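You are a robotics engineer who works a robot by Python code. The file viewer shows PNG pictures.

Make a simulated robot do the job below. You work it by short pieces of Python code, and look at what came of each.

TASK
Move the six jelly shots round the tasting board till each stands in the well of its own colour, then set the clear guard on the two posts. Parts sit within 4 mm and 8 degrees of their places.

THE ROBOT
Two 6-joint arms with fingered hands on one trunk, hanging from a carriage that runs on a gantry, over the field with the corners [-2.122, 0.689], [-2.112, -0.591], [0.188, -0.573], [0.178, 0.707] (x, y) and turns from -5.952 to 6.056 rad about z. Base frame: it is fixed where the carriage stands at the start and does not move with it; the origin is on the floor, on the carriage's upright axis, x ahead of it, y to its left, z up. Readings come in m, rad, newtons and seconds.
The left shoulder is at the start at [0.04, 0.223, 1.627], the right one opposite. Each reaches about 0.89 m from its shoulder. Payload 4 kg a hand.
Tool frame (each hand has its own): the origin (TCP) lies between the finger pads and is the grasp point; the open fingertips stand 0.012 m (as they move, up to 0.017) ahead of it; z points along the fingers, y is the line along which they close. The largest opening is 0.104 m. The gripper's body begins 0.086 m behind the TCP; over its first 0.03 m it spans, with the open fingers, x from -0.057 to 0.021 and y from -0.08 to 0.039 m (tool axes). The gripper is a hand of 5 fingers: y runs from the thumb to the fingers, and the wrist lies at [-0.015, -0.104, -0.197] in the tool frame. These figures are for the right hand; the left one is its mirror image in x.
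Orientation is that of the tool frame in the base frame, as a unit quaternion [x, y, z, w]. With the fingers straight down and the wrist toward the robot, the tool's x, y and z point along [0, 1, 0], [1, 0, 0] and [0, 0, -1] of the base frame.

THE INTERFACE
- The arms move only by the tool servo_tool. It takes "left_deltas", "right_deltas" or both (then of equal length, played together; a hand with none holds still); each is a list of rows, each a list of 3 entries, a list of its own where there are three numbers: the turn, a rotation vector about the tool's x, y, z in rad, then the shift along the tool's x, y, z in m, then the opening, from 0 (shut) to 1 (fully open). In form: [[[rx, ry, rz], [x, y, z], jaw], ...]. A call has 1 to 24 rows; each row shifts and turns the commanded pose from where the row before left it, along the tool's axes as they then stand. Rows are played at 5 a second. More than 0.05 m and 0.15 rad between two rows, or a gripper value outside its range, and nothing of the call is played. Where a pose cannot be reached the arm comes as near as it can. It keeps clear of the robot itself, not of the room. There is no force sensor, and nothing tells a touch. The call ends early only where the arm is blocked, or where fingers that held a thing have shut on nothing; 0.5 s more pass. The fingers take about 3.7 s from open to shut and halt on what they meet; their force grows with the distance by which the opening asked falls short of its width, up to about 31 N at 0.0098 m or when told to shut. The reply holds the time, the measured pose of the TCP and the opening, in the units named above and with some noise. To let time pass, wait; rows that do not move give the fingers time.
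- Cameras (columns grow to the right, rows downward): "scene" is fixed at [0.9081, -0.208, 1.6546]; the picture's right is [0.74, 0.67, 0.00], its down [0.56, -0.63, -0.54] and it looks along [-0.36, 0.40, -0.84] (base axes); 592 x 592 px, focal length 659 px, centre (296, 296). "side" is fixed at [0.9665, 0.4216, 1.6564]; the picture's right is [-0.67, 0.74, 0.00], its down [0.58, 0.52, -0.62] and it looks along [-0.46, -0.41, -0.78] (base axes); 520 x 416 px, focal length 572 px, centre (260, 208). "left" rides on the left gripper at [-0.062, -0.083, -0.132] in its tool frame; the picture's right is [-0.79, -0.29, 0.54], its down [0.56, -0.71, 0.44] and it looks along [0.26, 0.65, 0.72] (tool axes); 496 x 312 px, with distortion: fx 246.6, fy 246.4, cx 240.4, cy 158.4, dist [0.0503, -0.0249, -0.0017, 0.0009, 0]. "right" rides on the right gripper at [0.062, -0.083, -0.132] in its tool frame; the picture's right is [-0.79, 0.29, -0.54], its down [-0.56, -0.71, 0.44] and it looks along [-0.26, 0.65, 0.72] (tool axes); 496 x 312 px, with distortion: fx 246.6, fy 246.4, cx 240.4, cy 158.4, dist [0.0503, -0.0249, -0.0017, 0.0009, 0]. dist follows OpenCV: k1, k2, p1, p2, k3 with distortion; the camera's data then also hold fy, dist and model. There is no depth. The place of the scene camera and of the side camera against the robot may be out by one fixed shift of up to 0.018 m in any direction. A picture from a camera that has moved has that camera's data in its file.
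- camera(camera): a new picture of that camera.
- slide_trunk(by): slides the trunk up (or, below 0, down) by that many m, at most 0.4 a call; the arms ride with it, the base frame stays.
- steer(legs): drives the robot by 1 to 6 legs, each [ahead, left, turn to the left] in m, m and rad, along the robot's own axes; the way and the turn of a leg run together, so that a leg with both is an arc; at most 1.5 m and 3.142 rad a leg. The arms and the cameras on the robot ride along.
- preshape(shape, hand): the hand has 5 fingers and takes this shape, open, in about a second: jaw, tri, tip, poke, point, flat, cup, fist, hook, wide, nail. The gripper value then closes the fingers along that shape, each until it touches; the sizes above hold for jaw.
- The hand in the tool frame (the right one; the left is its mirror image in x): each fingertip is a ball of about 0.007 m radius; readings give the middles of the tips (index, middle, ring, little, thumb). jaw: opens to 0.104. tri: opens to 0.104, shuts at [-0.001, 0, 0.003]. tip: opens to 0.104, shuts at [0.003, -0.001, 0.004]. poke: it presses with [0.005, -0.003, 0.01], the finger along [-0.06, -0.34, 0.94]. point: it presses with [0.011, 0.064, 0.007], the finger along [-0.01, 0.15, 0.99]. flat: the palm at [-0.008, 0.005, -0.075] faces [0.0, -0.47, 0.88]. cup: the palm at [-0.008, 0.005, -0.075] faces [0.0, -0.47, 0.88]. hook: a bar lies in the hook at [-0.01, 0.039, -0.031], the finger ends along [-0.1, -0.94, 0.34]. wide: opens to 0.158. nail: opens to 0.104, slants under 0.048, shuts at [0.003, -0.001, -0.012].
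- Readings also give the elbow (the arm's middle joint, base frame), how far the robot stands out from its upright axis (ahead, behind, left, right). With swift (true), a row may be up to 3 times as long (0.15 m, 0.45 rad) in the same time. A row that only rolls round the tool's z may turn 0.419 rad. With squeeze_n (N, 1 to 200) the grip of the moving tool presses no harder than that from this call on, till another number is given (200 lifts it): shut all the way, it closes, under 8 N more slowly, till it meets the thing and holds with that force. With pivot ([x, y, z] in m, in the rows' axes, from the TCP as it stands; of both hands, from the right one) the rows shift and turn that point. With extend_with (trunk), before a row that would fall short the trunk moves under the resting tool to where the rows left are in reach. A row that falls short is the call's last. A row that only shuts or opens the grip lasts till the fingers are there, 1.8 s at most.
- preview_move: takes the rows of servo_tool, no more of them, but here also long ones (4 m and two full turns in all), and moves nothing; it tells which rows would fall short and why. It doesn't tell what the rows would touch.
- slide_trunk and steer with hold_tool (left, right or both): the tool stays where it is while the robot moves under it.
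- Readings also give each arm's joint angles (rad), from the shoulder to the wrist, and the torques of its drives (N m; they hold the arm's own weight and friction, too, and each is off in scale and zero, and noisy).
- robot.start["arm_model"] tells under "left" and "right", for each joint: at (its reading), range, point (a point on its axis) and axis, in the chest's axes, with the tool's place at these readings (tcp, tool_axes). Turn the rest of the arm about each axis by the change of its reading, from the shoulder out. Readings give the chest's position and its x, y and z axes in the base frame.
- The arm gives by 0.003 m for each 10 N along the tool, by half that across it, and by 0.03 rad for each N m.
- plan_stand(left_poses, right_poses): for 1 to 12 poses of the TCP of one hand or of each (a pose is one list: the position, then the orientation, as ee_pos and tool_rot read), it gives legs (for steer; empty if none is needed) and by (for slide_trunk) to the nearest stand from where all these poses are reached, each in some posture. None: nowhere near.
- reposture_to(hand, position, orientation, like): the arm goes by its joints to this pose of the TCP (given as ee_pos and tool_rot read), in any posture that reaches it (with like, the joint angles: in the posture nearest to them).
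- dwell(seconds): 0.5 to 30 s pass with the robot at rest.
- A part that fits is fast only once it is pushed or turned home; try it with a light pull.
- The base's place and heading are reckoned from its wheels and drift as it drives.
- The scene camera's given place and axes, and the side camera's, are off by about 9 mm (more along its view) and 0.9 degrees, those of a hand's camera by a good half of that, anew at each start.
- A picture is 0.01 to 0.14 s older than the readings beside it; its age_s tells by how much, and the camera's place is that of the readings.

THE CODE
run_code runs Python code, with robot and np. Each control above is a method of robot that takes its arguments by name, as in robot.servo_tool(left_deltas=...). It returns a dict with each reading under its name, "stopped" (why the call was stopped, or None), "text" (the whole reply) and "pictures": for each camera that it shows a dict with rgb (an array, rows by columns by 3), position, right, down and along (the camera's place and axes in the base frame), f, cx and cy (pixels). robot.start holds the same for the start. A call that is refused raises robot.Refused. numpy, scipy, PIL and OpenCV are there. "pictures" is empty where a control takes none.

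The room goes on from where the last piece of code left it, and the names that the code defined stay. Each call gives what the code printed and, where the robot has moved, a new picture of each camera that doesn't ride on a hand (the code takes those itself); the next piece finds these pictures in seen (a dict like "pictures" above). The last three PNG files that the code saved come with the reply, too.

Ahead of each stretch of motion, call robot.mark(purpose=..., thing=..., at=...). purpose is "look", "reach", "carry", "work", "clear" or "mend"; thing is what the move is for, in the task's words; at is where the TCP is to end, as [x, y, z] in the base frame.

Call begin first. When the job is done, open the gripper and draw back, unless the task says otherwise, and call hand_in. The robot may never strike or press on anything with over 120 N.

Request:
begin()

```text
The code runs in /workdir/runs/start0.
time: 0.0
left_ee_pos: [0.4854, 0.3685, 1.1051]
left_tool_rot: [0.707, 0.707, 0.0, 0.0]
left_finger_gap: 0.1035
left_shape: jaw
left_fingertips: [[-0.0117, 0.058, 0.0028], [0.01, 0.0591, 0.0034], [0.0314, 0.0582, 0.0004], [0.0549, 0.0549, -0.0183], [0.0, -0.0594, 0.0023]]
left_joint angles: [-0.005, 0.297, 0.0, 1.681, 0.276, -1.026, 0.038]
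left_joint torques: [8.4, 5.29, 0.26, 7.15, -0.89, 0.72, 0.0]
left_elbow: [0.071, 0.3235, 1.3005]
right_ee_pos: [0.6156, -0.0961, 0.9806]
right_tool_rot: [0.707, 0.707, 0.0, 0.0]
right_finger_gap: 0.1039
right_shape: jaw
right_fingertips: [[0.0109, 0.0583, 0.0032], [-0.0101, 0.0585, 0.0038], [-0.0309, 0.0592, 0.0004], [-0.0548, 0.0548, -0.0177], [0.0001, -0.0589, 0.0023]]
right_joint angles: [0.771, -0.08, 0.0, 0.14, 2.843, 0.278, -2.845]
right_joint torques: [15.67, -2.12, 0.43, 5.91, 0.53, -0.82, 0.19]
right_elbow: [0.3007, -0.1947, 1.4018]
trunk travel left (down, up): [-0.8, 0.0]
robot x, y, heading: [-0.0015, 0.0006, 0.003]
stands out: [0.691, 0.094, 0.432, 0.283]
chest position: [0.0006, 0.0011, 1.6271]
chest axes: [[1.0, 0.0, 0.0], [0.0, 1.0, 0.0], [0.0, 0.0, 1.0]]
at 0 s; pictures: scene, side
```

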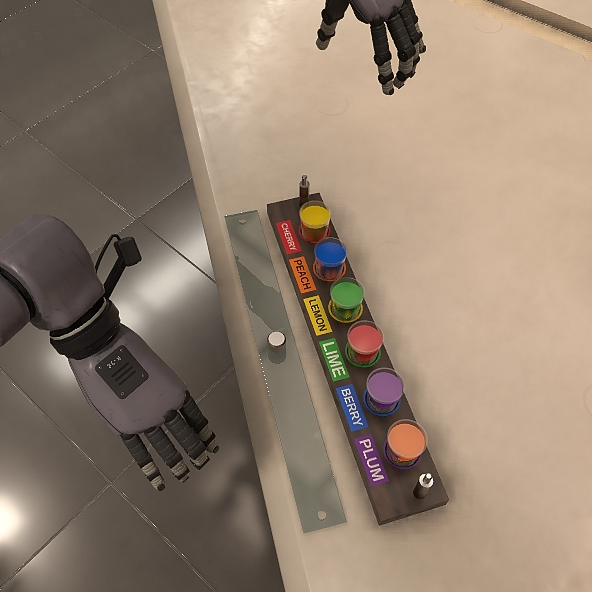

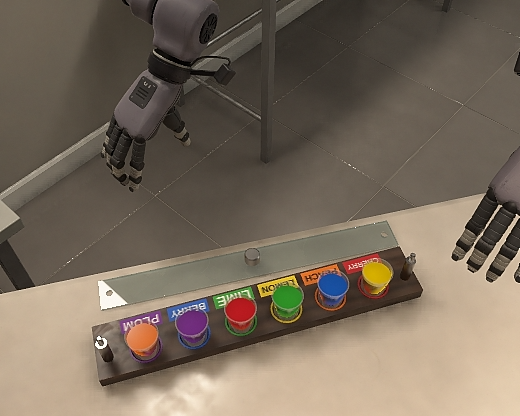

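```python
import json, cv2
from PIL import Image
S=robot.start
print(S.keys())
for k,v in S.items():
    if k not in('pictures','text'): print(k,v)
for n,p in S['pictures'].items():
    print(n,{k:v for k,v in p.items() if k!='rgb'})
def crop(p,box,s,name):
    im=Image.fromarray(p['rgb'] if isinstance(p,dict) else p).crop(box)
    im=im.resize((im.width*s,im.height*s),Image.BICUBIC); im.save(name)
crop(S['pictures']['scene'],(210,160,470,550),4,'a.png')
crop(S['pictures']['side'],(80,200,440,400),4,'b.png')
```

```text
dict_keys(['stopped', 'text', 'time', 'left_ee_pos', 'left_tool_rot', 'left_finger_gap', 'left_shape', 'left_fingertips', 'left_joint angles', 'left_joint torques', 'left_elbow', 'right_ee_pos', 'right_tool_rot', 'right_finger_gap', 'right_shape', 'right_fingertips', 'right_joint angles', 'right_joint torques', 'right_elbow', 'trunk travel left (down, up)', 'robot x, y, heading', 'stands out', 'chest position', 'chest axes', 'pictures', 'arm_model'])
stopped None
time 0.0
left_ee_pos [0.4854, 0.3685, 1.1051]
left_tool_rot [0.707, 0.707, 0.0, 0.0]
left_finger_gap 0.1035
left_shape jaw
left_fingertips [[-0.0117, 0.058, 0.0028], [0.01, 0.0591, 0.0034], [0.0314, 0.0582, 0.0004], [0.0549, 0.0549, -0.0183], [0.0, -0.0594, 0.0023]]
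left_joint angles [-0.005, 0.297, 0.0, 1.681, 0.276, -1.026, 0.038]
left_joint torques [8.4, 5.29, 0.26, 7.15, -0.89, 0.72, 0.0]
left_elbow [0.071, 0.3235, 1.3005]
right_ee_pos [0.6156, -0.0961, 0.9806]
right_tool_rot [0.707, 0.707, 0.0, 0.0]
right_finger_gap 0.1039
right_shape jaw
right_fingertips [[0.0109, 0.0583, 0.0032], [-0.0101, 0.0585, 0.0038], [-0.0309, 0.0592, 0.0004], [-0.0548, 0.0548, -0.0177], [0.0001, -0.0589, 0.0023]]
right_joint angles [0.771, -0.08, 0.0, 0.14, 2.843, 0.278, -2.845]
right_joint torques [15.67, -2.12, 0.43, 5.91, 0.53, -0.82, 0.19]
right_elbow [0.3007, -0.1947, 1.4018]
trunk travel left (down, up) [-0.8, 0.0]
robot x, y, heading [-0.0015, 0.0006, 0.003]
stands out [0.691, 0.094, 0.432, 0.283]
chest position [0.0006, 0.0011, 1.6271]
chest axes [[1.0, 0.0, 0.0], [0.0, 1.0, 0.0], [0.0, 0.0, 1.0]]
arm_model {'left': {'at': [-0.00436, 0.29653, 0.0, 1.68128, 0.27541, -1.02643, 0.0377], 'range': [[-1.15192, 2.96706], [-0.40143, 2.56563], [0.0, 0.0], [0.03491, 2.51327], [-2.86234, 2.86234], [-2.00713, 2.00713], [-3.00197, 3.00197]], 'point': [[0.04, 0.1524, 0.0], [0.04, 0.223, 0.0], [0.0396, 0.2532, -0.0987], [0.0688, 0.3235, -0.3292], [0.1703, 0.3291, -0.348], [0.381, 0.3849, -0.3254], [0.4141, 0.3849, -0.3693]], 'axis': [[0.0, -1.0, 0.0], [1.0, 0.0, -0.0045], [0.0, 0.0, 0.0], [-0.0013, -0.9564, -0.2922], [-0.9944, 0.0322, -0.101], [-0.0301, -0.9993, -0.0226], [-0.6019, 0.0, 0.7986]], 'slides': [False, False, False, False, False, False, False], 'tcp': [0.4855, 0.3699, -0.5226], 'tool_axes': [[-0.0001, 1.0, -0.0001], [1.0, 0.0001, 0.0001], [0.0001, -0.0001, -1.0]]}, 'right': {'at': [0.77074, -0.08046, 0.0, 0.14015, 2.84401, 0.27733, -2.84506], 'range': [[-1.15192, 2.96706], [-0.40143, 2.56563], [0.0, 0.0], [0.03491, 2.51327], [-2.86234, 2.86234], [-2.00713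, 2.00713], [-3.00197, 3.00197]], 'point': [[0.04, -0.1523, 0.0], [0.04, -0.223, 0.0], [0.1117, -0.2147, -0.0738], [0.3007, -0.1953, -0.225], [0.36, -0.1871, -0.3093], [0.5108, -0.1106, -0.4486], [0.5439, -0.1106, -0.4925]], 'axis': [[0.0, -1.0, 0.0], [-0.7174, 0.0, -0.6966], [0.0, 0.0, 0.0], [0.056, -0.9968, -0.0577], [0.7878, 0.0796, -0.6108], [-0.2334, 0.9562, -0.1764], [0.6017, -0.0005, -0.7988]], 'slides': [False, False, False, False, False, False, False], 'tcp': [0.6152, -0.0957, -0.6459], 'tool_axes': [[0.0001, 1.0, -0.0006], [1.0, -0.0001, -0.0002], [-0.0002, -0.0006, -1.0]]}}
scene {'position': array([ 0.9081, -0.208 ,  1.6546]), 'right': array([0.7442, 0.668 , 0.    ]), 'down': array([ 0.5612, -0.6252, -0.5425]), 'along': array([-0.3624,  0.4037, -0.8401]), 'f': 659.3, 'cx': 296.0, 'cy': 296.0, 'age_s': 0.064}
right {'position': array([ 0.5332, -0.035 ,  1.1136]), 'right': array([ 0.2881, -0.7893,  0.5424]), 'down': array([-0.7065, -0.5575, -0.4361]), 'along': array([ 0.6465, -0.2576, -0.7182]), 'f': 246.6, 'cx': 240.4, 'cy': 158.4, 'fy': 246.4, 'dist': array([ 0.0503, -0.0249, -0.0017,  0.0009,  0.    ]), 'model': 'radial', 'age_s': 0.047}
left {'position': array([0.4035, 0.3094, 1.2361]), 'right': array([-0.2886, -0.7892, -0.542 ]), 'down': array([-0.7067,  0.5576, -0.4355]), 'along': array([ 0.6459,  0.2573, -0.7187]), 'f': 246.6, 'cx': 240.4, 'cy': 158.4, 'fy': 246.4, 'dist': array([ 0.0503, -0.0249, -0.0017,  0.0009,  0.    ]), 'model': 'radial', 'age_s': 0.048}
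side {'position': array([0.9665, 0.4216, 1.6564]), 'right': array([-0.6677,  0.7444,  0.    ]), 'down': array([ 0.5832,  0.5231, -0.6215]), 'along': array([-0.4626, -0.415 , -0.7834]), 'f': 571.5, 'cx': 260.0, 'cy': 208.0, 'age_s': 0.111}
at 0 s; pictures: a.png, b.png
```

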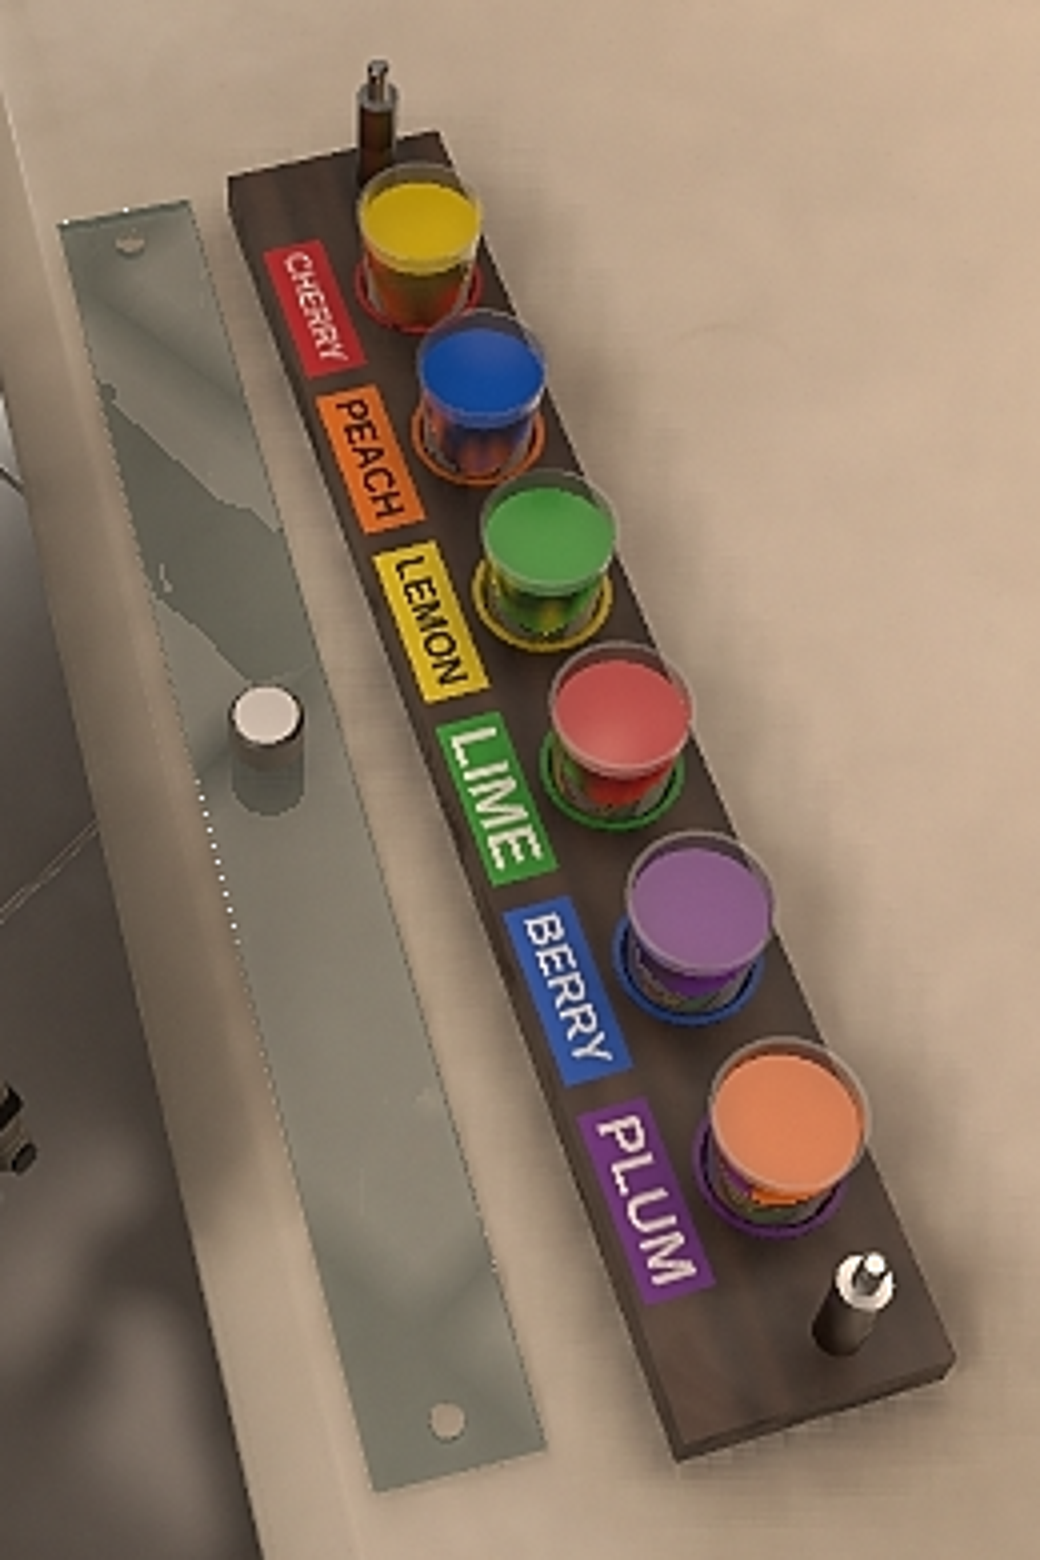

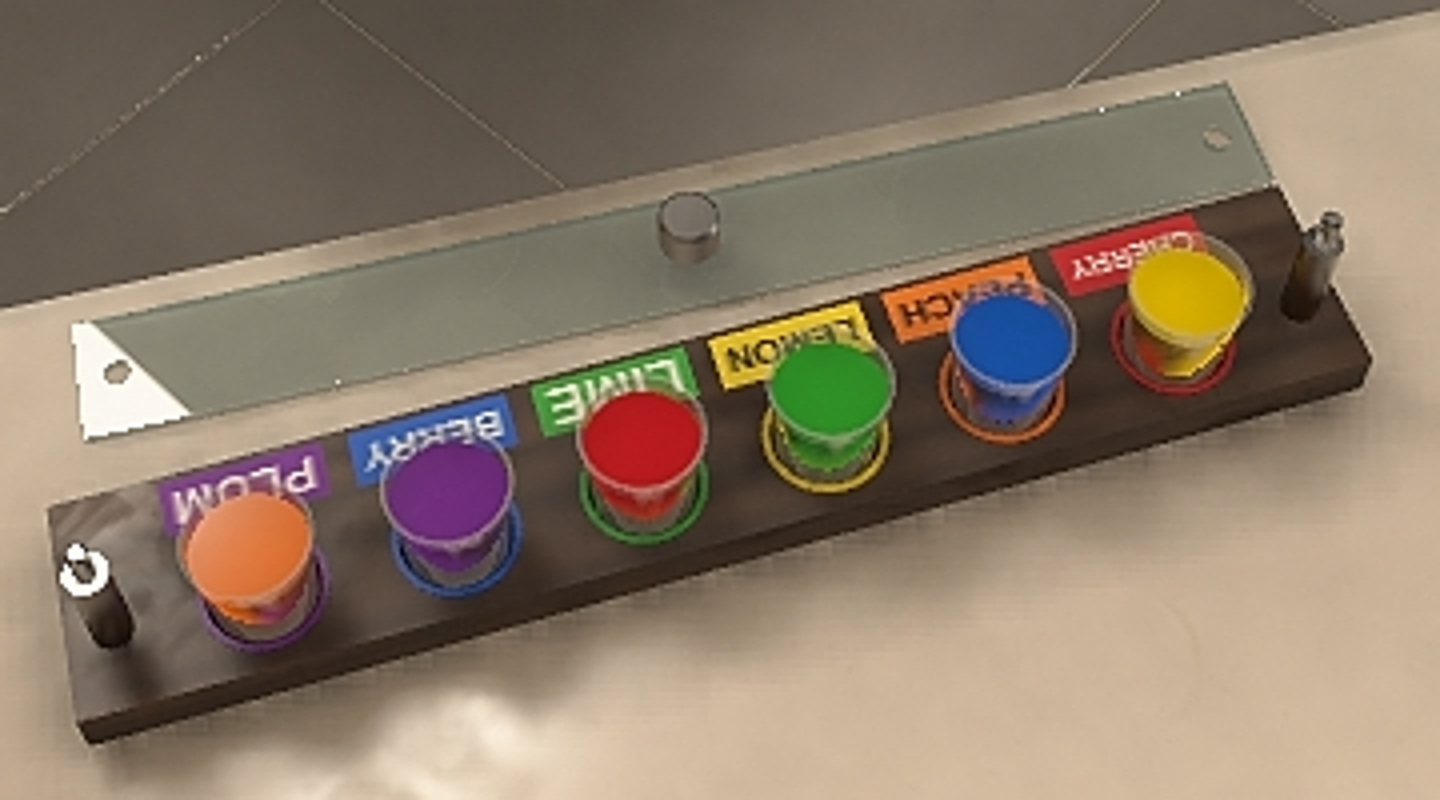

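```python
P0=S['pictures']
crop(P0['left'],(0,0,496,312),3,'a.png')
crop(P0['right'],(0,0,496,312),3,'b.png')
def ray(p,uv):
    u,v=uv
    if 'dist' in p:
        K=np.array([[p['f'],0,p['cx']],[0,p['fy'],p['cy']],[0,0,1]])
        x,y=cv2.undistortPoints(np.array([[[u,v]]],float),K,np.array(p['dist']))[0,0]
    else:
        x,y=(u-p['cx'])/p['f'],(v-p['cy'])/p['f']
    d=x*p['right']+y*p['down']+p['along']
    return np.array(p['position']),d/np.linalg.norm(d)
def tri(*obs):
    A=np.zeros((3,3));b=np.zeros(3);rs=[]
    for p,uv in obs:
        o,d=ray(p,uv);M=np.eye(3)-np.outer(d,d);A+=M;b+=M@o;rs.append((o,M))
    X=np.linalg.solve(A,b)
    return X,[np.linalg.norm(M@(X-o)) for o,M in rs]
def proj(p,X):
    X=np.atleast_2d(X)-p['position']
    x=X@p['right']/(X@p['along']);y=X@p['down']/(X@p['along'])
    if 'dist' in p:
        k1,k2,p1,p2,k3=p['dist'];r2=x*x+y*y;c=1+k1*r2+k2*r2**2+k3*r2**3
        x,y=x*c+2*p1*x*y+p2*(r2+2*x*x),y*c+p1*(r2+2*y*y)+2*p2*x*y
    return np.c_[p['cx']+p['f']*x,p['cy']+p.get('fy',p['f'])*y]
def onz(p,uv,z):
    o,d=ray(p,uv);return o+d*(z-o[2])/d[2]
np.set_printoptions(precision=4,suppress=True,linewidth=150)
sc=lambda x,y:(210+x/4,160+y/4)
sd=lambda x,y:(80+x/4,200+y/4)
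pts={'y':((421,222),(1186,292)),'b':((482,371),(1012,338)),'g':((549,534),(831,387)),'r':((621,712),(641,439)),'p':((701,904),(446,491)),'o':((788,1120),(248,545)),
'knob':((267,714),(689,213)),'h1':((130,243),(1217,138)),'h2':((447,1421),(118,372)),'pin1':((377,66),(1332,217)),'pin2':((874,1264),(75,551)),
'c1':((228,177),(1278,186)),'c2':((439,131),(1372,355)),'c3':((955,1358),(82,720)),'c4':((678,1446),(47,508)),'g1':((60,223),(1226,83)),'g2':((374,1493),(72,325)),'g3':((546,1449),(85,440))}
for k,(a,b) in pts.items(): print(k,*tri((P0['scene'],sc(*a)),(P0['side'],sd(*b))))
```

```text
y [0.528  0.252  0.9448] [np.float64(0.0042819260180382785), np.float64(0.004281926018038375)]
b [0.5857 0.2166 0.945 ] [np.float64(0.004282081737927912), np.float64(0.004282081737927723)]
g [0.644  0.1811 0.945 ] [np.float64(0.004144480221674243), np.float64(0.004144480221674263)]
r [0.703  0.1451 0.9449] [np.float64(0.0034033255409308474), np.float64(0.0034033255409308153)]
p [0.7618 0.1094 0.9461] [np.float64(0.002832794995187319), np.float64(0.0028327949951874017)]
o [0.8202 0.0736 0.9449] [np.float64(0.0031080121707640837), np.float64(0.0031080121707638526)]
knob [0.6108 0.0822 0.9191] [np.float64(0.0045402967670470544), np.float64(0.004540296767046883)]
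h1 [0.4254 0.2064 0.8917] [np.float64(0.004614410388642306), np.float64(0.004614410388642283)]
h2 [ 0.7957 -0.0423  0.8944] [np.float64(0.003132266687357659), np.float64(0.0031322666873574655)]
pin1 [0.4831 0.279  0.9702] [np.float64(0.004608306188934315), np.float64(0.004608306188934197)]
pin2 [0.8642 0.0463 0.9713] [np.float64(0.002725914213132346), np.float64(0.002725914213132362)]
c1 [0.4423 0.2428 0.9106] [np.float64(0.004579995104877544), np.float64(0.004579995104877745)]
c2 [0.4854 0.3115 0.912 ] [np.float64(0.005462907495162157), np.float64(0.00546290749516216)]
c3 [0.8923 0.0629 0.9089] [np.float64(0.003404217831711464), np.float64(0.0034042178317113692)]
c4 [ 0.8505 -0.0083  0.9094] [np.float64(0.002276638281195228), np.float64(0.0022766382811953384)]
g1 [0.4014 0.1941 0.8948] [np.float64(0.004440684733366229), np.float64(0.004440684733365958)]
g2 [ 0.7941 -0.0711  0.8957] [np.float64(0.0025812691027097736), np.float64(0.0025812691027098955)]
g3 [ 0.8216 -0.0294  0.8933] [np.float64(0.0027661439846061297), np.float64(0.002766143984606122)]
at 0 s; pictures: a.png, b.png
```

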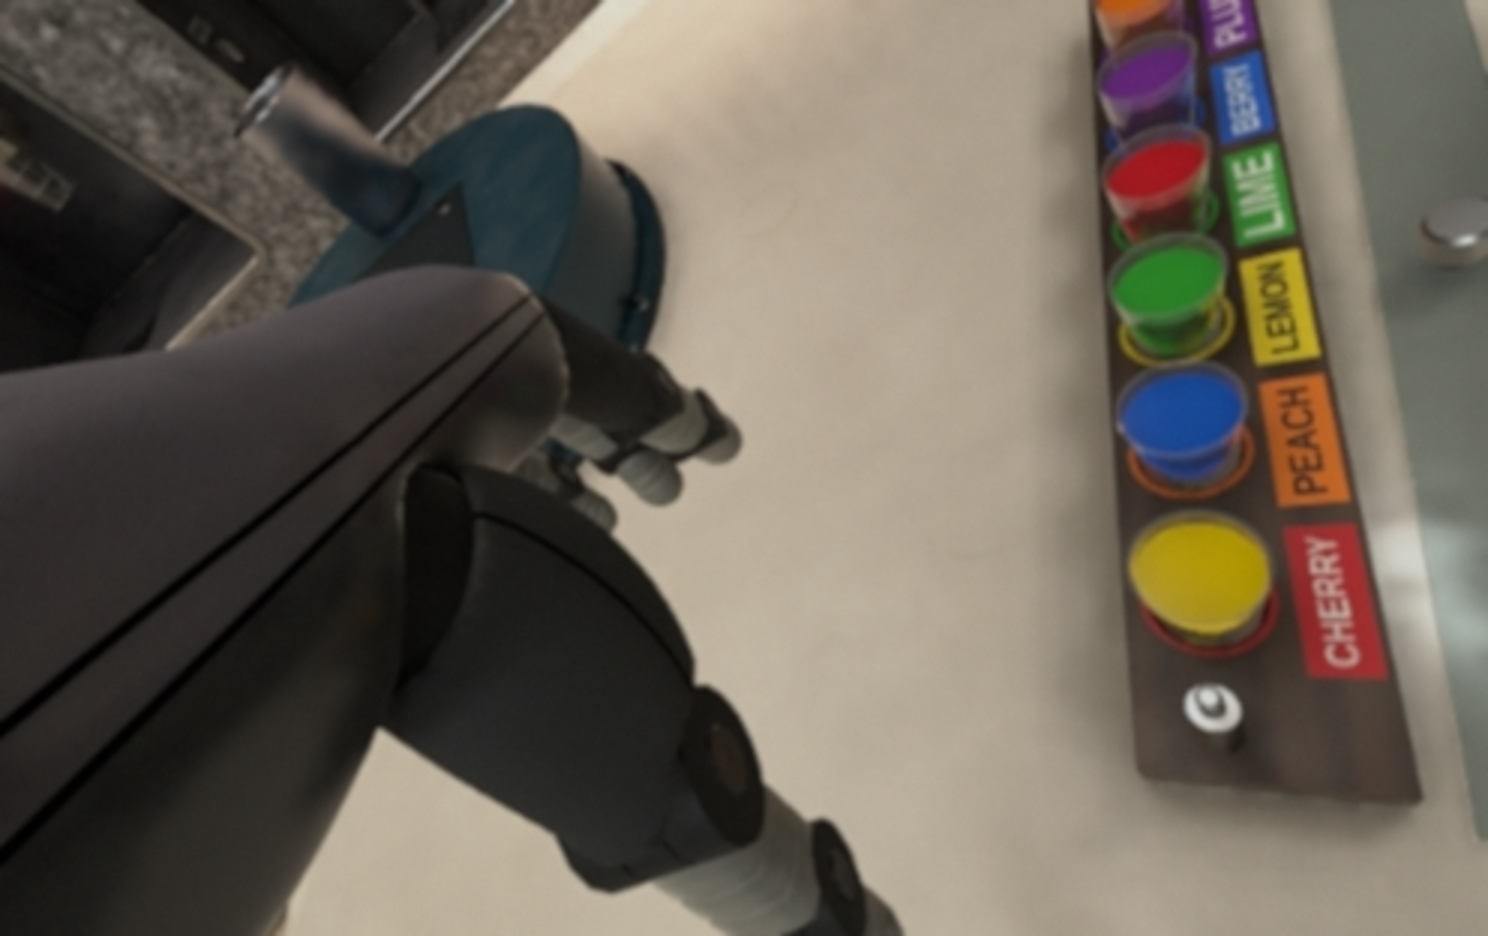

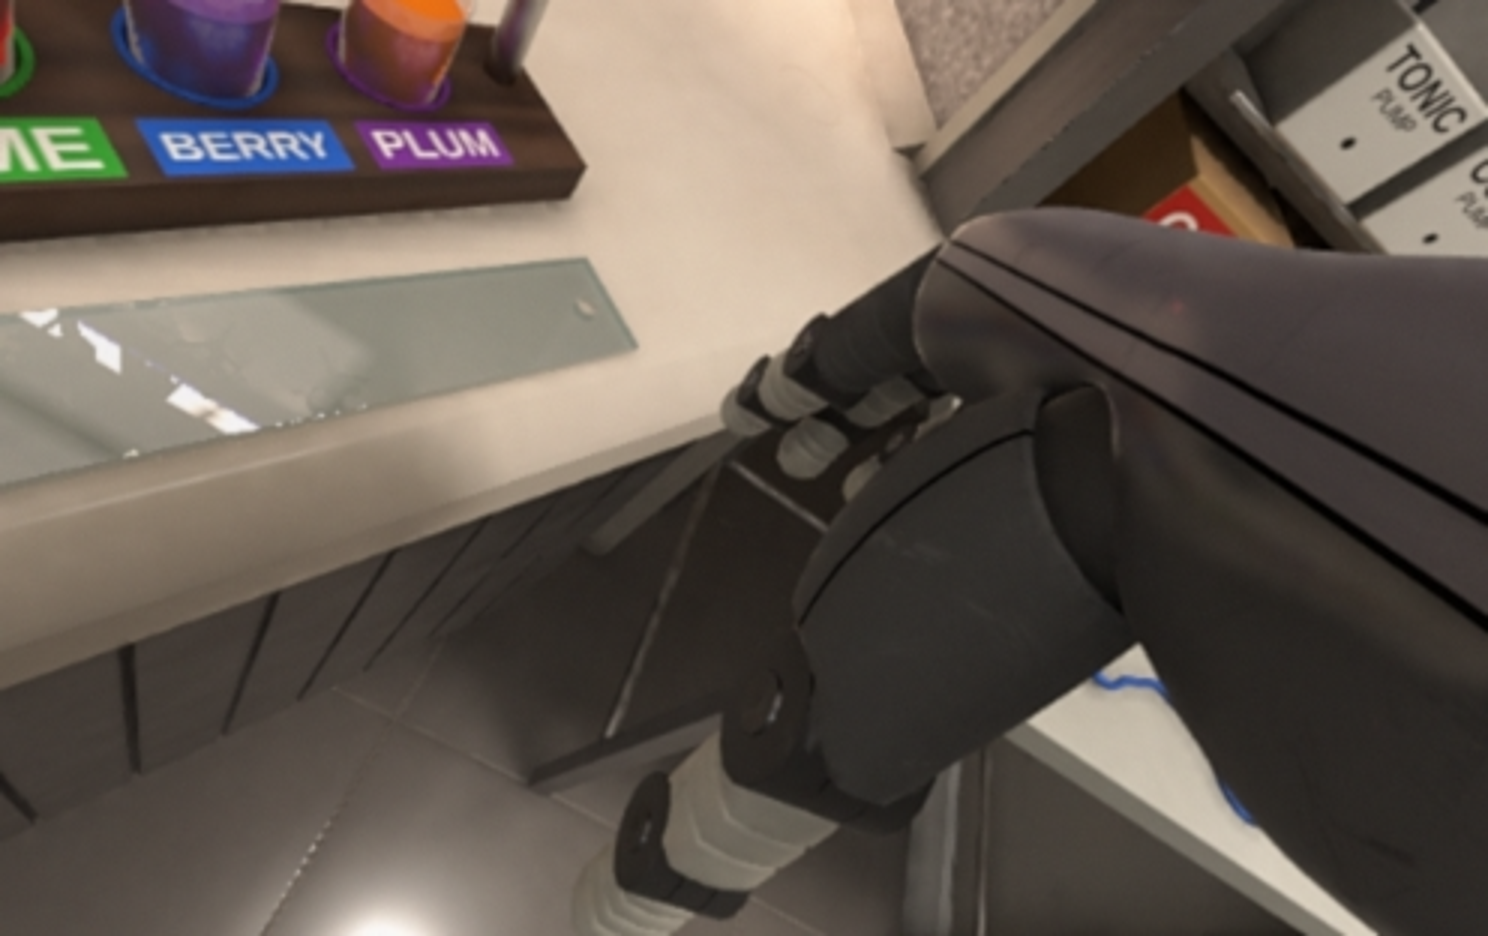

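```python
from scipy.spatial.transform import Rotation as Rot
from scipy.optimize import least_squares
AM=S['arm_model']
def fk(h,q,full=False):
    m=AM[h];R=np.eye(3);t=np.zeros(3);pts=[]
    for i in range(7):
        a=np.array(m['axis'][i]);p=np.array(m['point'][i])
        pts.append(R@p+t)
        if np.linalg.norm(a)<.5: continue
        Ri=Rot.from_rotvec(a/np.linalg.norm(a)*(q[i]-m['at'][i])).as_matrix()
        t=t+R@(p-Ri@p);R=R@Ri
    T=np.array(m['tool_axes']).T
    if full: return R@np.array(m['tcp'])+t,R@T,np.array(pts)
    return R@np.array(m['tcp'])+t,R@T
def Rz(a): return Rot.from_rotvec([0,0,a]).as_matrix()
R0=np.array([[0,1,0],[1,0,0],[0,0,-1.]])
def Rdown(deg,pitch=0): return Rz(np.radians(deg))@R0@Rot.from_rotvec([np.radians(pitch),0,0]).as_matrix()
idx=[0,1,3,4,5,6]
def ik(h,p,R,stand,q0=None):
    x,y,th,z=stand
    pl=Rz(-th)@(np.array(p)-[x,y,z]);Rl=Rz(-th)@R
    rg=np.array(AM[h]['range'])[idx]
    q0=np.array(AM['left']['at'] if q0 is None else q0)
    def f(v):
        q=np.zeros(7);q[idx]=v;a,b=fk(h,q)
        return np.r_[a-pl,0.2*Rot.from_matrix(b@Rl.T).as_rotvec()]
    r=least_squares(f,np.clip(q0[idx],rg[:,0]+1e-3,rg[:,1]-1e-3),bounds=(rg[:,0],rg[:,1]),max_nfev=60)
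    q=np.zeros(7);q[idx]=r.x
    return q,np.linalg.norm(r.fun)
W=[np.array([0.528,0.252,0.94])+i*np.array([0.0585,-0.0357,0]) for i in range(6)]
for stand in [(0.16,-0.05,0.45,1.5),(0.16,0.05,0.2,1.5)]:
  for h in('left','right'):
    for hd in (10,30,55):
        print(stand,h,hd)
        for i in (0,2,5):
            q,e=ik(h,W[i],Rdown(hd),stand,AM[h]['at']);print('   ',i,q[idx].round(2),round(e,4))
for h in ('left','right'):
    poses=[list(w)+list(Rot.from_matrix(Rdown(40)).as_quat()) for w in W]
    print(robot.plan_stand(**{h+'_poses':poses})['text'])
```

```text
(0.16, -0.05, 0.45, 1.5) left 10
    0 [-0.04 -0.37  1.61 -0.15 -0.96 -0.36] 0.0
    2 [ 0.29 -0.4   1.13 -0.13 -0.84 -0.24] 0.0367
    5 [ 0.83 -0.4   0.25  2.73  0.39 -2.9 ] 0.0535
(0.16, -0.05, 0.45, 1.5) left 30
    0 [-0.05 -0.4   1.54 -0.42 -0.86  0.09] 0.0125
    2 [ 0.31 -0.4   1.02 -0.37 -0.77  0.25] 0.0582
    5 [ 0.87 -0.4   0.12  0.13 -0.28  0.07] 0.133
(0.16, -0.05, 0.45, 1.5) left 55
    0 [ 0.   -0.4   1.4  -0.74 -0.89  0.71] 0.0332
    2 [ 0.42 -0.4   0.53 -1.24 -0.65  1.46] 0.0761
    5 [ 0.71 -0.4   0.03 -2.   -0.3   2.4 ] 0.1234
(0.16, -0.05, 0.45, 1.5) right 10
    0 [ 0.88 -0.4   0.03  2.57  0.71 -2.23] 0.0982
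    2 [ 0.93 -0.4   0.03  2.15  0.85 -1.93] 0.0607
    5 [ 0.99 -0.02  0.03  2.72  0.51 -2.53] 0.0292
(0.16, -0.05, 0.45, 1.5) right 30
    0 [ 0.86 -0.4   0.03  2.66  0.58 -2.63] 0.0902
    2 [ 0.94 -0.31  0.03  2.5   0.64 -2.54] 0.075
    5 [ 0.97 -0.01  0.03  2.86  0.42 -2.95] 0.0427
(0.16, -0.05, 0.45, 1.5) right 55
    0 [ 0.83 -0.4   0.03  2.74  0.48 -3.  ] 0.086
    2 [ 0.91 -0.29  0.03  2.67  0.53 -3.  ] 0.0876
    5 [ 0.94 -0.05  0.03  2.66  0.31 -3.  ] 0.0935
(0.16, 0.05, 0.2, 1.5) left 10
    0 [-0.22 -0.4   1.76 -0.26 -0.89 -0.16] 0.0137
    2 [ 0.14 -0.4   1.31 -0.26 -0.85 -0.01] 0.0444
    5 [ 0.76 -0.4   0.03 -1.64 -0.26  1.64] 0.0515
(0.16, 0.05, 0.2, 1.5) left 30
    0 [-0.21 -0.4   1.67 -0.49 -0.85  0.31] 0.0338
    2 [ 0.18 -0.4   1.18 -0.53 -0.83  0.51] 0.0638
    5 [ 0.75 -0.4   0.03 -1.67 -0.37  1.93] 0.0729
(0.16, 0.05, 0.2, 1.5) left 55
    0 [-0.13 -0.4   1.52 -0.79 -0.96  0.91] 0.0525
    2 [ 0.31 -0.4   0.9  -0.84 -0.97  1.19] 0.0795
    5 [ 0.74 -0.4   0.03 -1.57 -0.49  2.18] 0.1078
(0.16, 0.05, 0.2, 1.5) right 10
    0 [ 0.81 -0.4   0.03  2.74  0.63 -2.62] 0.1283
    2 [ 0.91 -0.4   0.03  2.33  0.74 -2.28] 0.0804
    5 [ 0.98 -0.08  0.03  2.86  0.43 -2.84] 0.0224
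(0.16, 0.05, 0.2, 1.5) right 30
    0 [ 0.79 -0.4   0.03  2.86  0.54 -3.  ] 0.1189
    2 [ 0.9  -0.32  0.03  2.76  0.59 -2.98] 0.0882
    5 [ 0.96 -0.1   0.03  2.8   0.38 -3.  ] 0.0512
(0.16, 0.05, 0.2, 1.5) right 55
    0 [ 0.68 -0.4   0.03  2.54  0.17 -3.  ] 0.134
    2 [ 0.87 -0.39  0.03  2.5   0.53 -3.  ] 0.1099
    5 [ 0.93 -0.14  0.03  2.48  0.21 -3.  ] 0.1093
legs: [[0.1845, -0.1515, 0.0]]
by: -0.3
legs: [[0.075, 0.0, 0.0], [0.0, 0.0, 1.047]]
by: -0.3
at 0 s; pictures: scene, side
```

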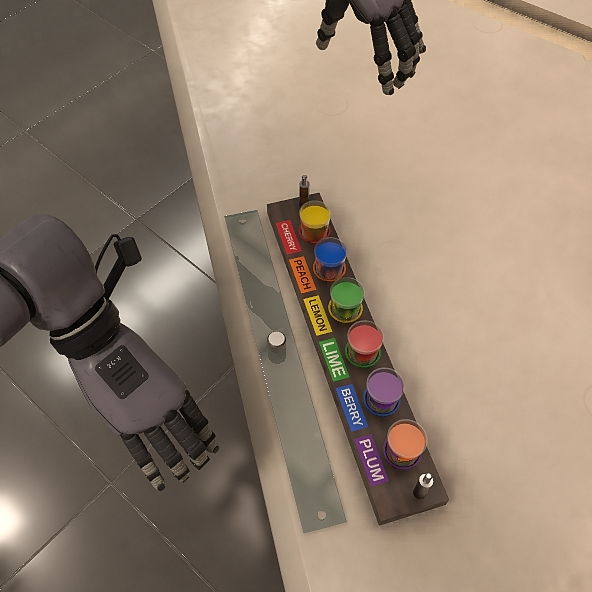

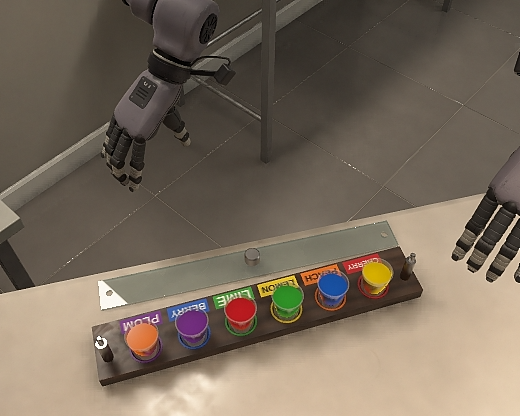

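```python
import time
def margin(h,q):
    rg=np.array(AM[h]['range'])[idx];v=q[idx]
    return min(np.min(v-rg[:,0]),np.min(rg[:,1]-v))
pts_t=[W[0],W[5],W[5]+[0,0,.09],np.array([.611,.082,.91])]
res=[]
t0=time.time()
for y in (-0.1,-0.2,-0.3):
 for th in (-0.3,0,0.3):
  for z in (1.5,1.4):
   for hd in (15,30,45,58):
    st=(0.17,y,th,z);qs=[];ok=True
    for p in pts_t:
        q,e=ik('left',p,Rdown(hd),st)
        if e>1e-3: ok=False;break
        qs.append(q)
    if ok:
        qs=np.array(qs);print(st,hd,'q2min %.2f q4min %.2f |q6|min %.2f'%(qs[:,1].min(),qs[:,3].min(),abs(qs[:,5]).min()),'q5',qs[:,4].round(1))
print(time.time()-t0)
```

```text
(0.17, -0.1, -0.3, 1.5) 15 q2min -0.06 q4min 1.15 |q6|min 0.73 q5 [-0.3 -0.3 -0.3 -0.5]
(0.17, -0.1, -0.3, 1.5) 30 q2min -0.11 q4min 1.06 |q6|min 0.92 q5 [-0.3 -0.5 -0.4 -0.7]
(0.17, -0.1, -0.3, 1.5) 45 q2min -0.15 q4min 0.95 |q6|min 1.11 q5 [-0.4 -0.6 -0.6 -0.8]
(0.17, -0.1, -0.3, 1.5) 58 q2min -0.17 q4min 0.81 |q6|min 1.21 q5 [-0.4 -0.7 -0.7 -0.8]
(0.17, -0.1, -0.3, 1.4) 30 q2min -0.17 q4min 1.40 |q6|min 1.17 q5 [-0.2 -0.4 -0.4 -0.6]
(0.17, -0.1, -0.3, 1.4) 45 q2min -0.21 q4min 1.30 |q6|min 1.36 q5 [-0.3 -0.6 -0.6 -0.8]
(0.17, -0.1, -0.3, 1.4) 58 q2min -0.23 q4min 1.19 |q6|min 1.48 q5 [-0.3 -0.6 -0.7 -0.8]
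(0.17, -0.1, 0, 1.5) 15 q2min -0.30 q4min 0.70 |q6|min 0.71 q5 [-0.1 -0.6 -0.5 -0.5]
(0.17, -0.1, 0, 1.5) 30 q2min -0.34 q4min 0.56 |q6|min 0.78 q5 [-0.3 -0.8 -0.7 -0.8]
(0.17, -0.1, 0, 1.5) 45 q2min -0.36 q4min 0.32 |q6|min 0.87 q5 [-0.5 -0.9 -0.8 -1. ]
(0.17, -0.2, -0.3, 1.5) 15 q2min 0.25 q4min 1.19 |q6|min 0.46 q5 [-0.4 -0.1 -0.  -0.2]
(0.17, -0.2, -0.3, 1.5) 30 q2min 0.17 q4min 1.13 |q6|min 0.71 q5 [-0.3 -0.3 -0.2 -0.4]
(0.17, -0.2, -0.3, 1.5) 45 q2min 0.12 q4min 1.03 |q6|min 0.94 q5 [-0.2 -0.4 -0.4 -0.5]
(0.17, -0.2, -0.3, 1.5) 58 q2min 0.08 q4min 0.92 |q6|min 1.13 q5 [-0.2 -0.5 -0.5 -0.6]
(0.17, -0.2, 0, 1.5) 15 q2min -0.05 q4min 0.77 |q6|min 0.72 q5 [ 0.2 -0.3 -0.2 -0.2]
(0.17, -0.2, 0, 1.5) 30 q2min -0.10 q4min 0.67 |q6|min 0.76 q5 [-0.  -0.6 -0.5 -0.5]
(0.17, -0.2, 0, 1.5) 45 q2min -0.14 q4min 0.51 |q6|min 0.84 q5 [-0.2 -0.7 -0.6 -0.7]
(0.17, -0.2, 0, 1.5) 58 q2min -0.17 q4min 0.21 |q6|min 0.89 q5 [-0.3 -0.9 -0.7 -0.8]
(0.17, -0.2, 0, 1.4) 15 q2min -0.06 q4min 1.18 |q6|min 0.88 q5 [ 0.2 -0.2 -0.2 -0.2]
(0.17, -0.2, 0, 1.4) 30 q2min -0.14 q4min 1.11 |q6|min 1.10 q5 [ 0.1 -0.4 -0.4 -0.4]
(0.17, -0.2, 0, 1.4) 45 q2min -0.20 q4min 0.99 |q6|min 1.18 q5 [-0.1 -0.6 -0.6 -0.6]
(0.17, -0.2, 0, 1.4) 58 q2min -0.23 q4min 0.86 |q6|min 1.26 q5 [-0.2 -0.7 -0.7 -0.8]
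(0.17, -0.2, 0.3, 1.4) 15 q2min -0.38 q4min 0.66 |q6|min 0.84 q5 [ 0.2 -0.4 -0.4 -0.3]
(0.17, -0.3, -0.3, 1.5) 30 q2min 0.41 q4min 1.08 |q6|min 0.40 q5 [-0.4 -0.1  0.  -0.2]
(0.17, -0.3, -0.3, 1.5) 45 q2min 0.36 q4min 1.00 |q6|min 0.66 q5 [-0.2 -0.2 -0.1 -0.3]
(0.17, -0.3, -0.3, 1.5) 58 q2min 0.32 q4min 0.91 |q6|min 0.87 q5 [-0.  -0.3 -0.2 -0.3]
(0.17, -0.3, 0, 1.5) 15 q2min 0.13 q4min 0.68 |q6|min 0.56 q5 [ 0.5 -0.  -0.   0. ]
(0.17, -0.3, 0, 1.5) 30 q2min 0.09 q4min 0.61 |q6|min 0.69 q5 [ 0.2 -0.3 -0.2 -0.2]
(0.17, -0.3, 0, 1.5) 45 q2min 0.06 q4min 0.45 |q6|min 0.74 q5 [ 0.  -0.6 -0.4 -0.4]
(0.17, -0.3, 0, 1.5) 58 q2min 0.03 q4min 0.04 |q6|min 0.72 q5 [-0.1 -0.8 -0.6 -0.5]
(0.17, -0.3, 0, 1.4) 15 q2min 0.15 q4min 1.14 |q6|min 0.36 q5 [-0.  -0.   0.   0.1]
(0.17, -0.3, 0, 1.4) 30 q2min 0.10 q4min 1.08 |q6|min 0.73 q5 [ 0.2 -0.2 -0.2 -0.1]
(0.17, -0.3, 0, 1.4) 45 q2min 0.06 q4min 0.99 |q6|min 1.02 q5 [ 0.2 -0.4 -0.4 -0.3]
(0.17, -0.3, 0, 1.4) 58 q2min 0.03 q4min 0.87 |q6|min 1.20 q5 [ 0.1 -0.5 -0.5 -0.5]
(0.17, -0.3, 0.3, 1.4) 15 q2min -0.18 q4min 0.54 |q6|min 0.78 q5 [ 0.5 -0.2 -0.2 -0.1]
(0.17, -0.3, 0.3, 1.4) 30 q2min -0.22 q4min 0.45 |q6|min 0.78 q5 [ 0.2 -0.5 -0.4 -0.3]
(0.17, -0.3, 0.3, 1.4) 45 q2min -0.25 q4min 0.18 |q6|min 0.77 q5 [-0.  -0.7 -0.6 -0.5]
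2.4800682067871094
at 0 s; pictures: none, as the robot has not moved
```

```python
p=P0['side']
for uv in [(266,160),(446,10),(20,212),(290,18)]: print(uv,onz(p,uv,0))
for z in (0.7,0.8,0.9,1.0,1.1): print(z,onz(p,(22,218),z),onz(p,(0,198),z),onz(P0['right'],(1005/3,720/3),z),onz(P0['right'],(1380/3,930/3),z),onz(P0['right'],(915/3,160/3),z))
print(tri((p,(22,218)),(P0['right'],(915/3,160/3))))
for uv in [(530,785),(600,545),(0,690),(720,430)]: print(uv,onz(P0['right'],np.array(uv)/3,0),onz(P0['right'],np.array(uv)/3,0.88))
crop(P0['side'],(0,0,520,416),3,'a.png')
crop(P0['scene'],(0,0,592,592),2,'b.png')
```

```text
(266, 160) [-0.2083 -0.6003  0.    ]
(446, 10) [-1.6051 -0.6105  0.    ]
(20, 212) [ 0.592  -1.1006  0.    ]
(290, 18) [-1.0195 -1.1574  0.    ]
0.7 [ 0.7566 -0.4404  0.7   ] [ 0.7572 -0.5228  0.7   ] [ 0.8638 -0.5019  0.7   ] [ 0.9152 -1.0719  0.7   ] [ 1.6005 -0.273   0.7   ]
0.8 [ 0.7785 -0.3502  0.8   ] [ 0.7791 -0.424   0.8   ] [ 0.7839 -0.389   0.8   ] [ 0.8229 -0.8212  0.8   ] [ 1.3424 -0.2155  0.8   ]
0.9 [ 0.8005 -0.2601  0.9   ] [ 0.801  -0.3253  0.9   ] [ 0.7039 -0.2761  0.9   ] [ 0.7305 -0.5705  0.9   ] [ 1.0844 -0.1579  0.9   ]
1.0 [ 0.8224 -0.17    1.    ] [ 0.8229 -0.2265  1.    ] [ 0.624  -0.1632  1.    ] [ 0.6381 -0.3198  1.    ] [ 0.8263 -0.1004  1.    ]
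1.1 [ 0.8444 -0.0799  1.1   ] [ 0.8448 -0.1278  1.1   ] [ 0.5441 -0.0504  1.1   ] [ 0.5458 -0.0691  1.1   ] [ 0.5683 -0.0428  1.1   ]
(array([ 0.8277, -0.1196,  1.0174]), [np.float64(0.025912037887568046), np.float64(0.02591203788756808)])
(530, 785) [ 0.8321 -0.3428  0.    ] [ 0.5959 -0.0996  0.88  ]
(600, 545) [ 1.2326 -0.2727  0.    ] [ 0.6799 -0.0849  0.88  ]
(0, 690) [0.6721 0.2402 0.    ] [0.5623 0.0227 0.88  ]
(720, 430) [ 1.6416 -0.3924  0.    ] [ 0.7657 -0.11    0.88  ]
at 0 s; pictures: a.png, b.png
```

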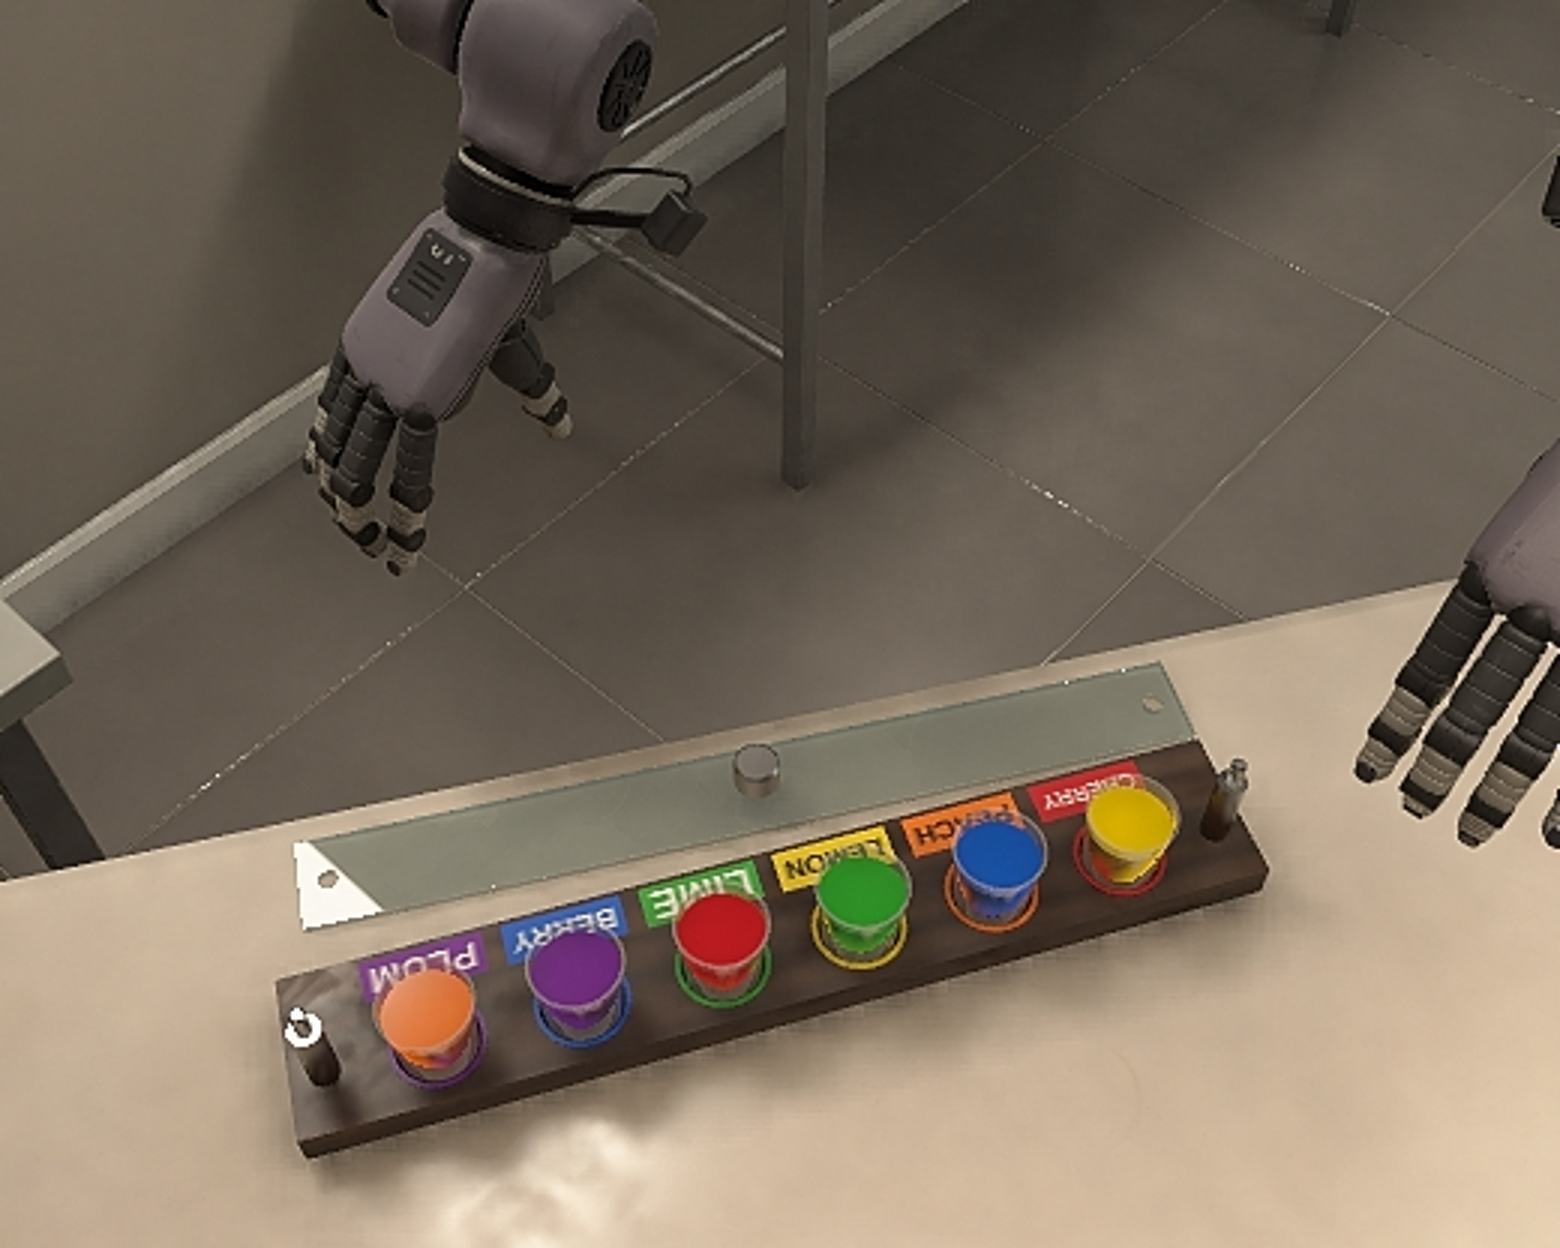

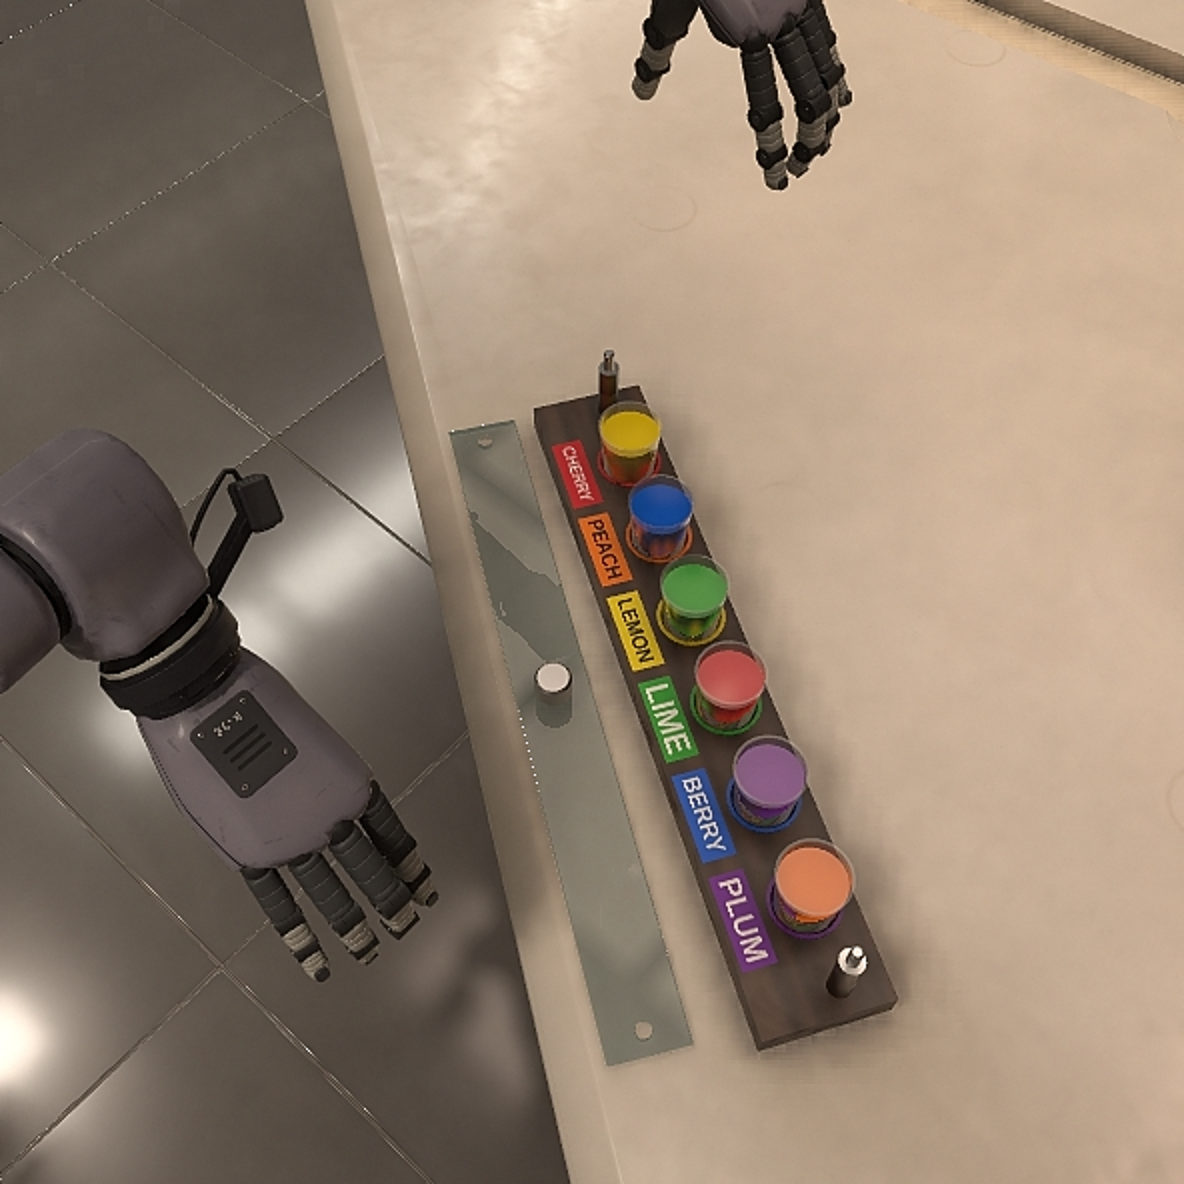

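```python
def snap(cam,n=4):
    ps=[];rs=[]
    for i in range(n):
        r=robot.camera(camera=cam);ps.append(r['pictures'][cam]);rs.append(r)
    p=dict(ps[0]);p['rgb']=np.mean([q['rgb'].astype(float) for q in ps],0).round().astype(np.uint8)
    for k in('position','right','down','along'): p[k]=np.mean([q[k] for q in ps],0)
    p['r']=rs
    return p
V0={c:snap(c,4) for c in('scene','side','left','right')}
print(V0['left']['r'][0]['text'])
for r in V0['left']['r']: print(r['pictures']['left']['position'],r['pictures']['left']['along'],r.get('left_ee_pos'),r.get('robot x, y, heading'))
crop(V0['scene'],(330,355,460,535),8,'a.png')
crop(V0['side'],(210,235,430,350),7,'b.png')
crop(V0['right'],(0,0,220,130),6,'c.png')
```

```text
taken
[0.4035 0.3094 1.2361] [ 0.6459  0.2573 -0.7187] None None
[0.4035 0.3094 1.2361] [ 0.6459  0.2573 -0.7187] None None
[0.4035 0.3094 1.2361] [ 0.6459  0.2573 -0.7187] None None
[0.4035 0.3094 1.2361] [ 0.6459  0.2573 -0.7187] None None
at 0 s; pictures: a.png, b.png, c.png
```

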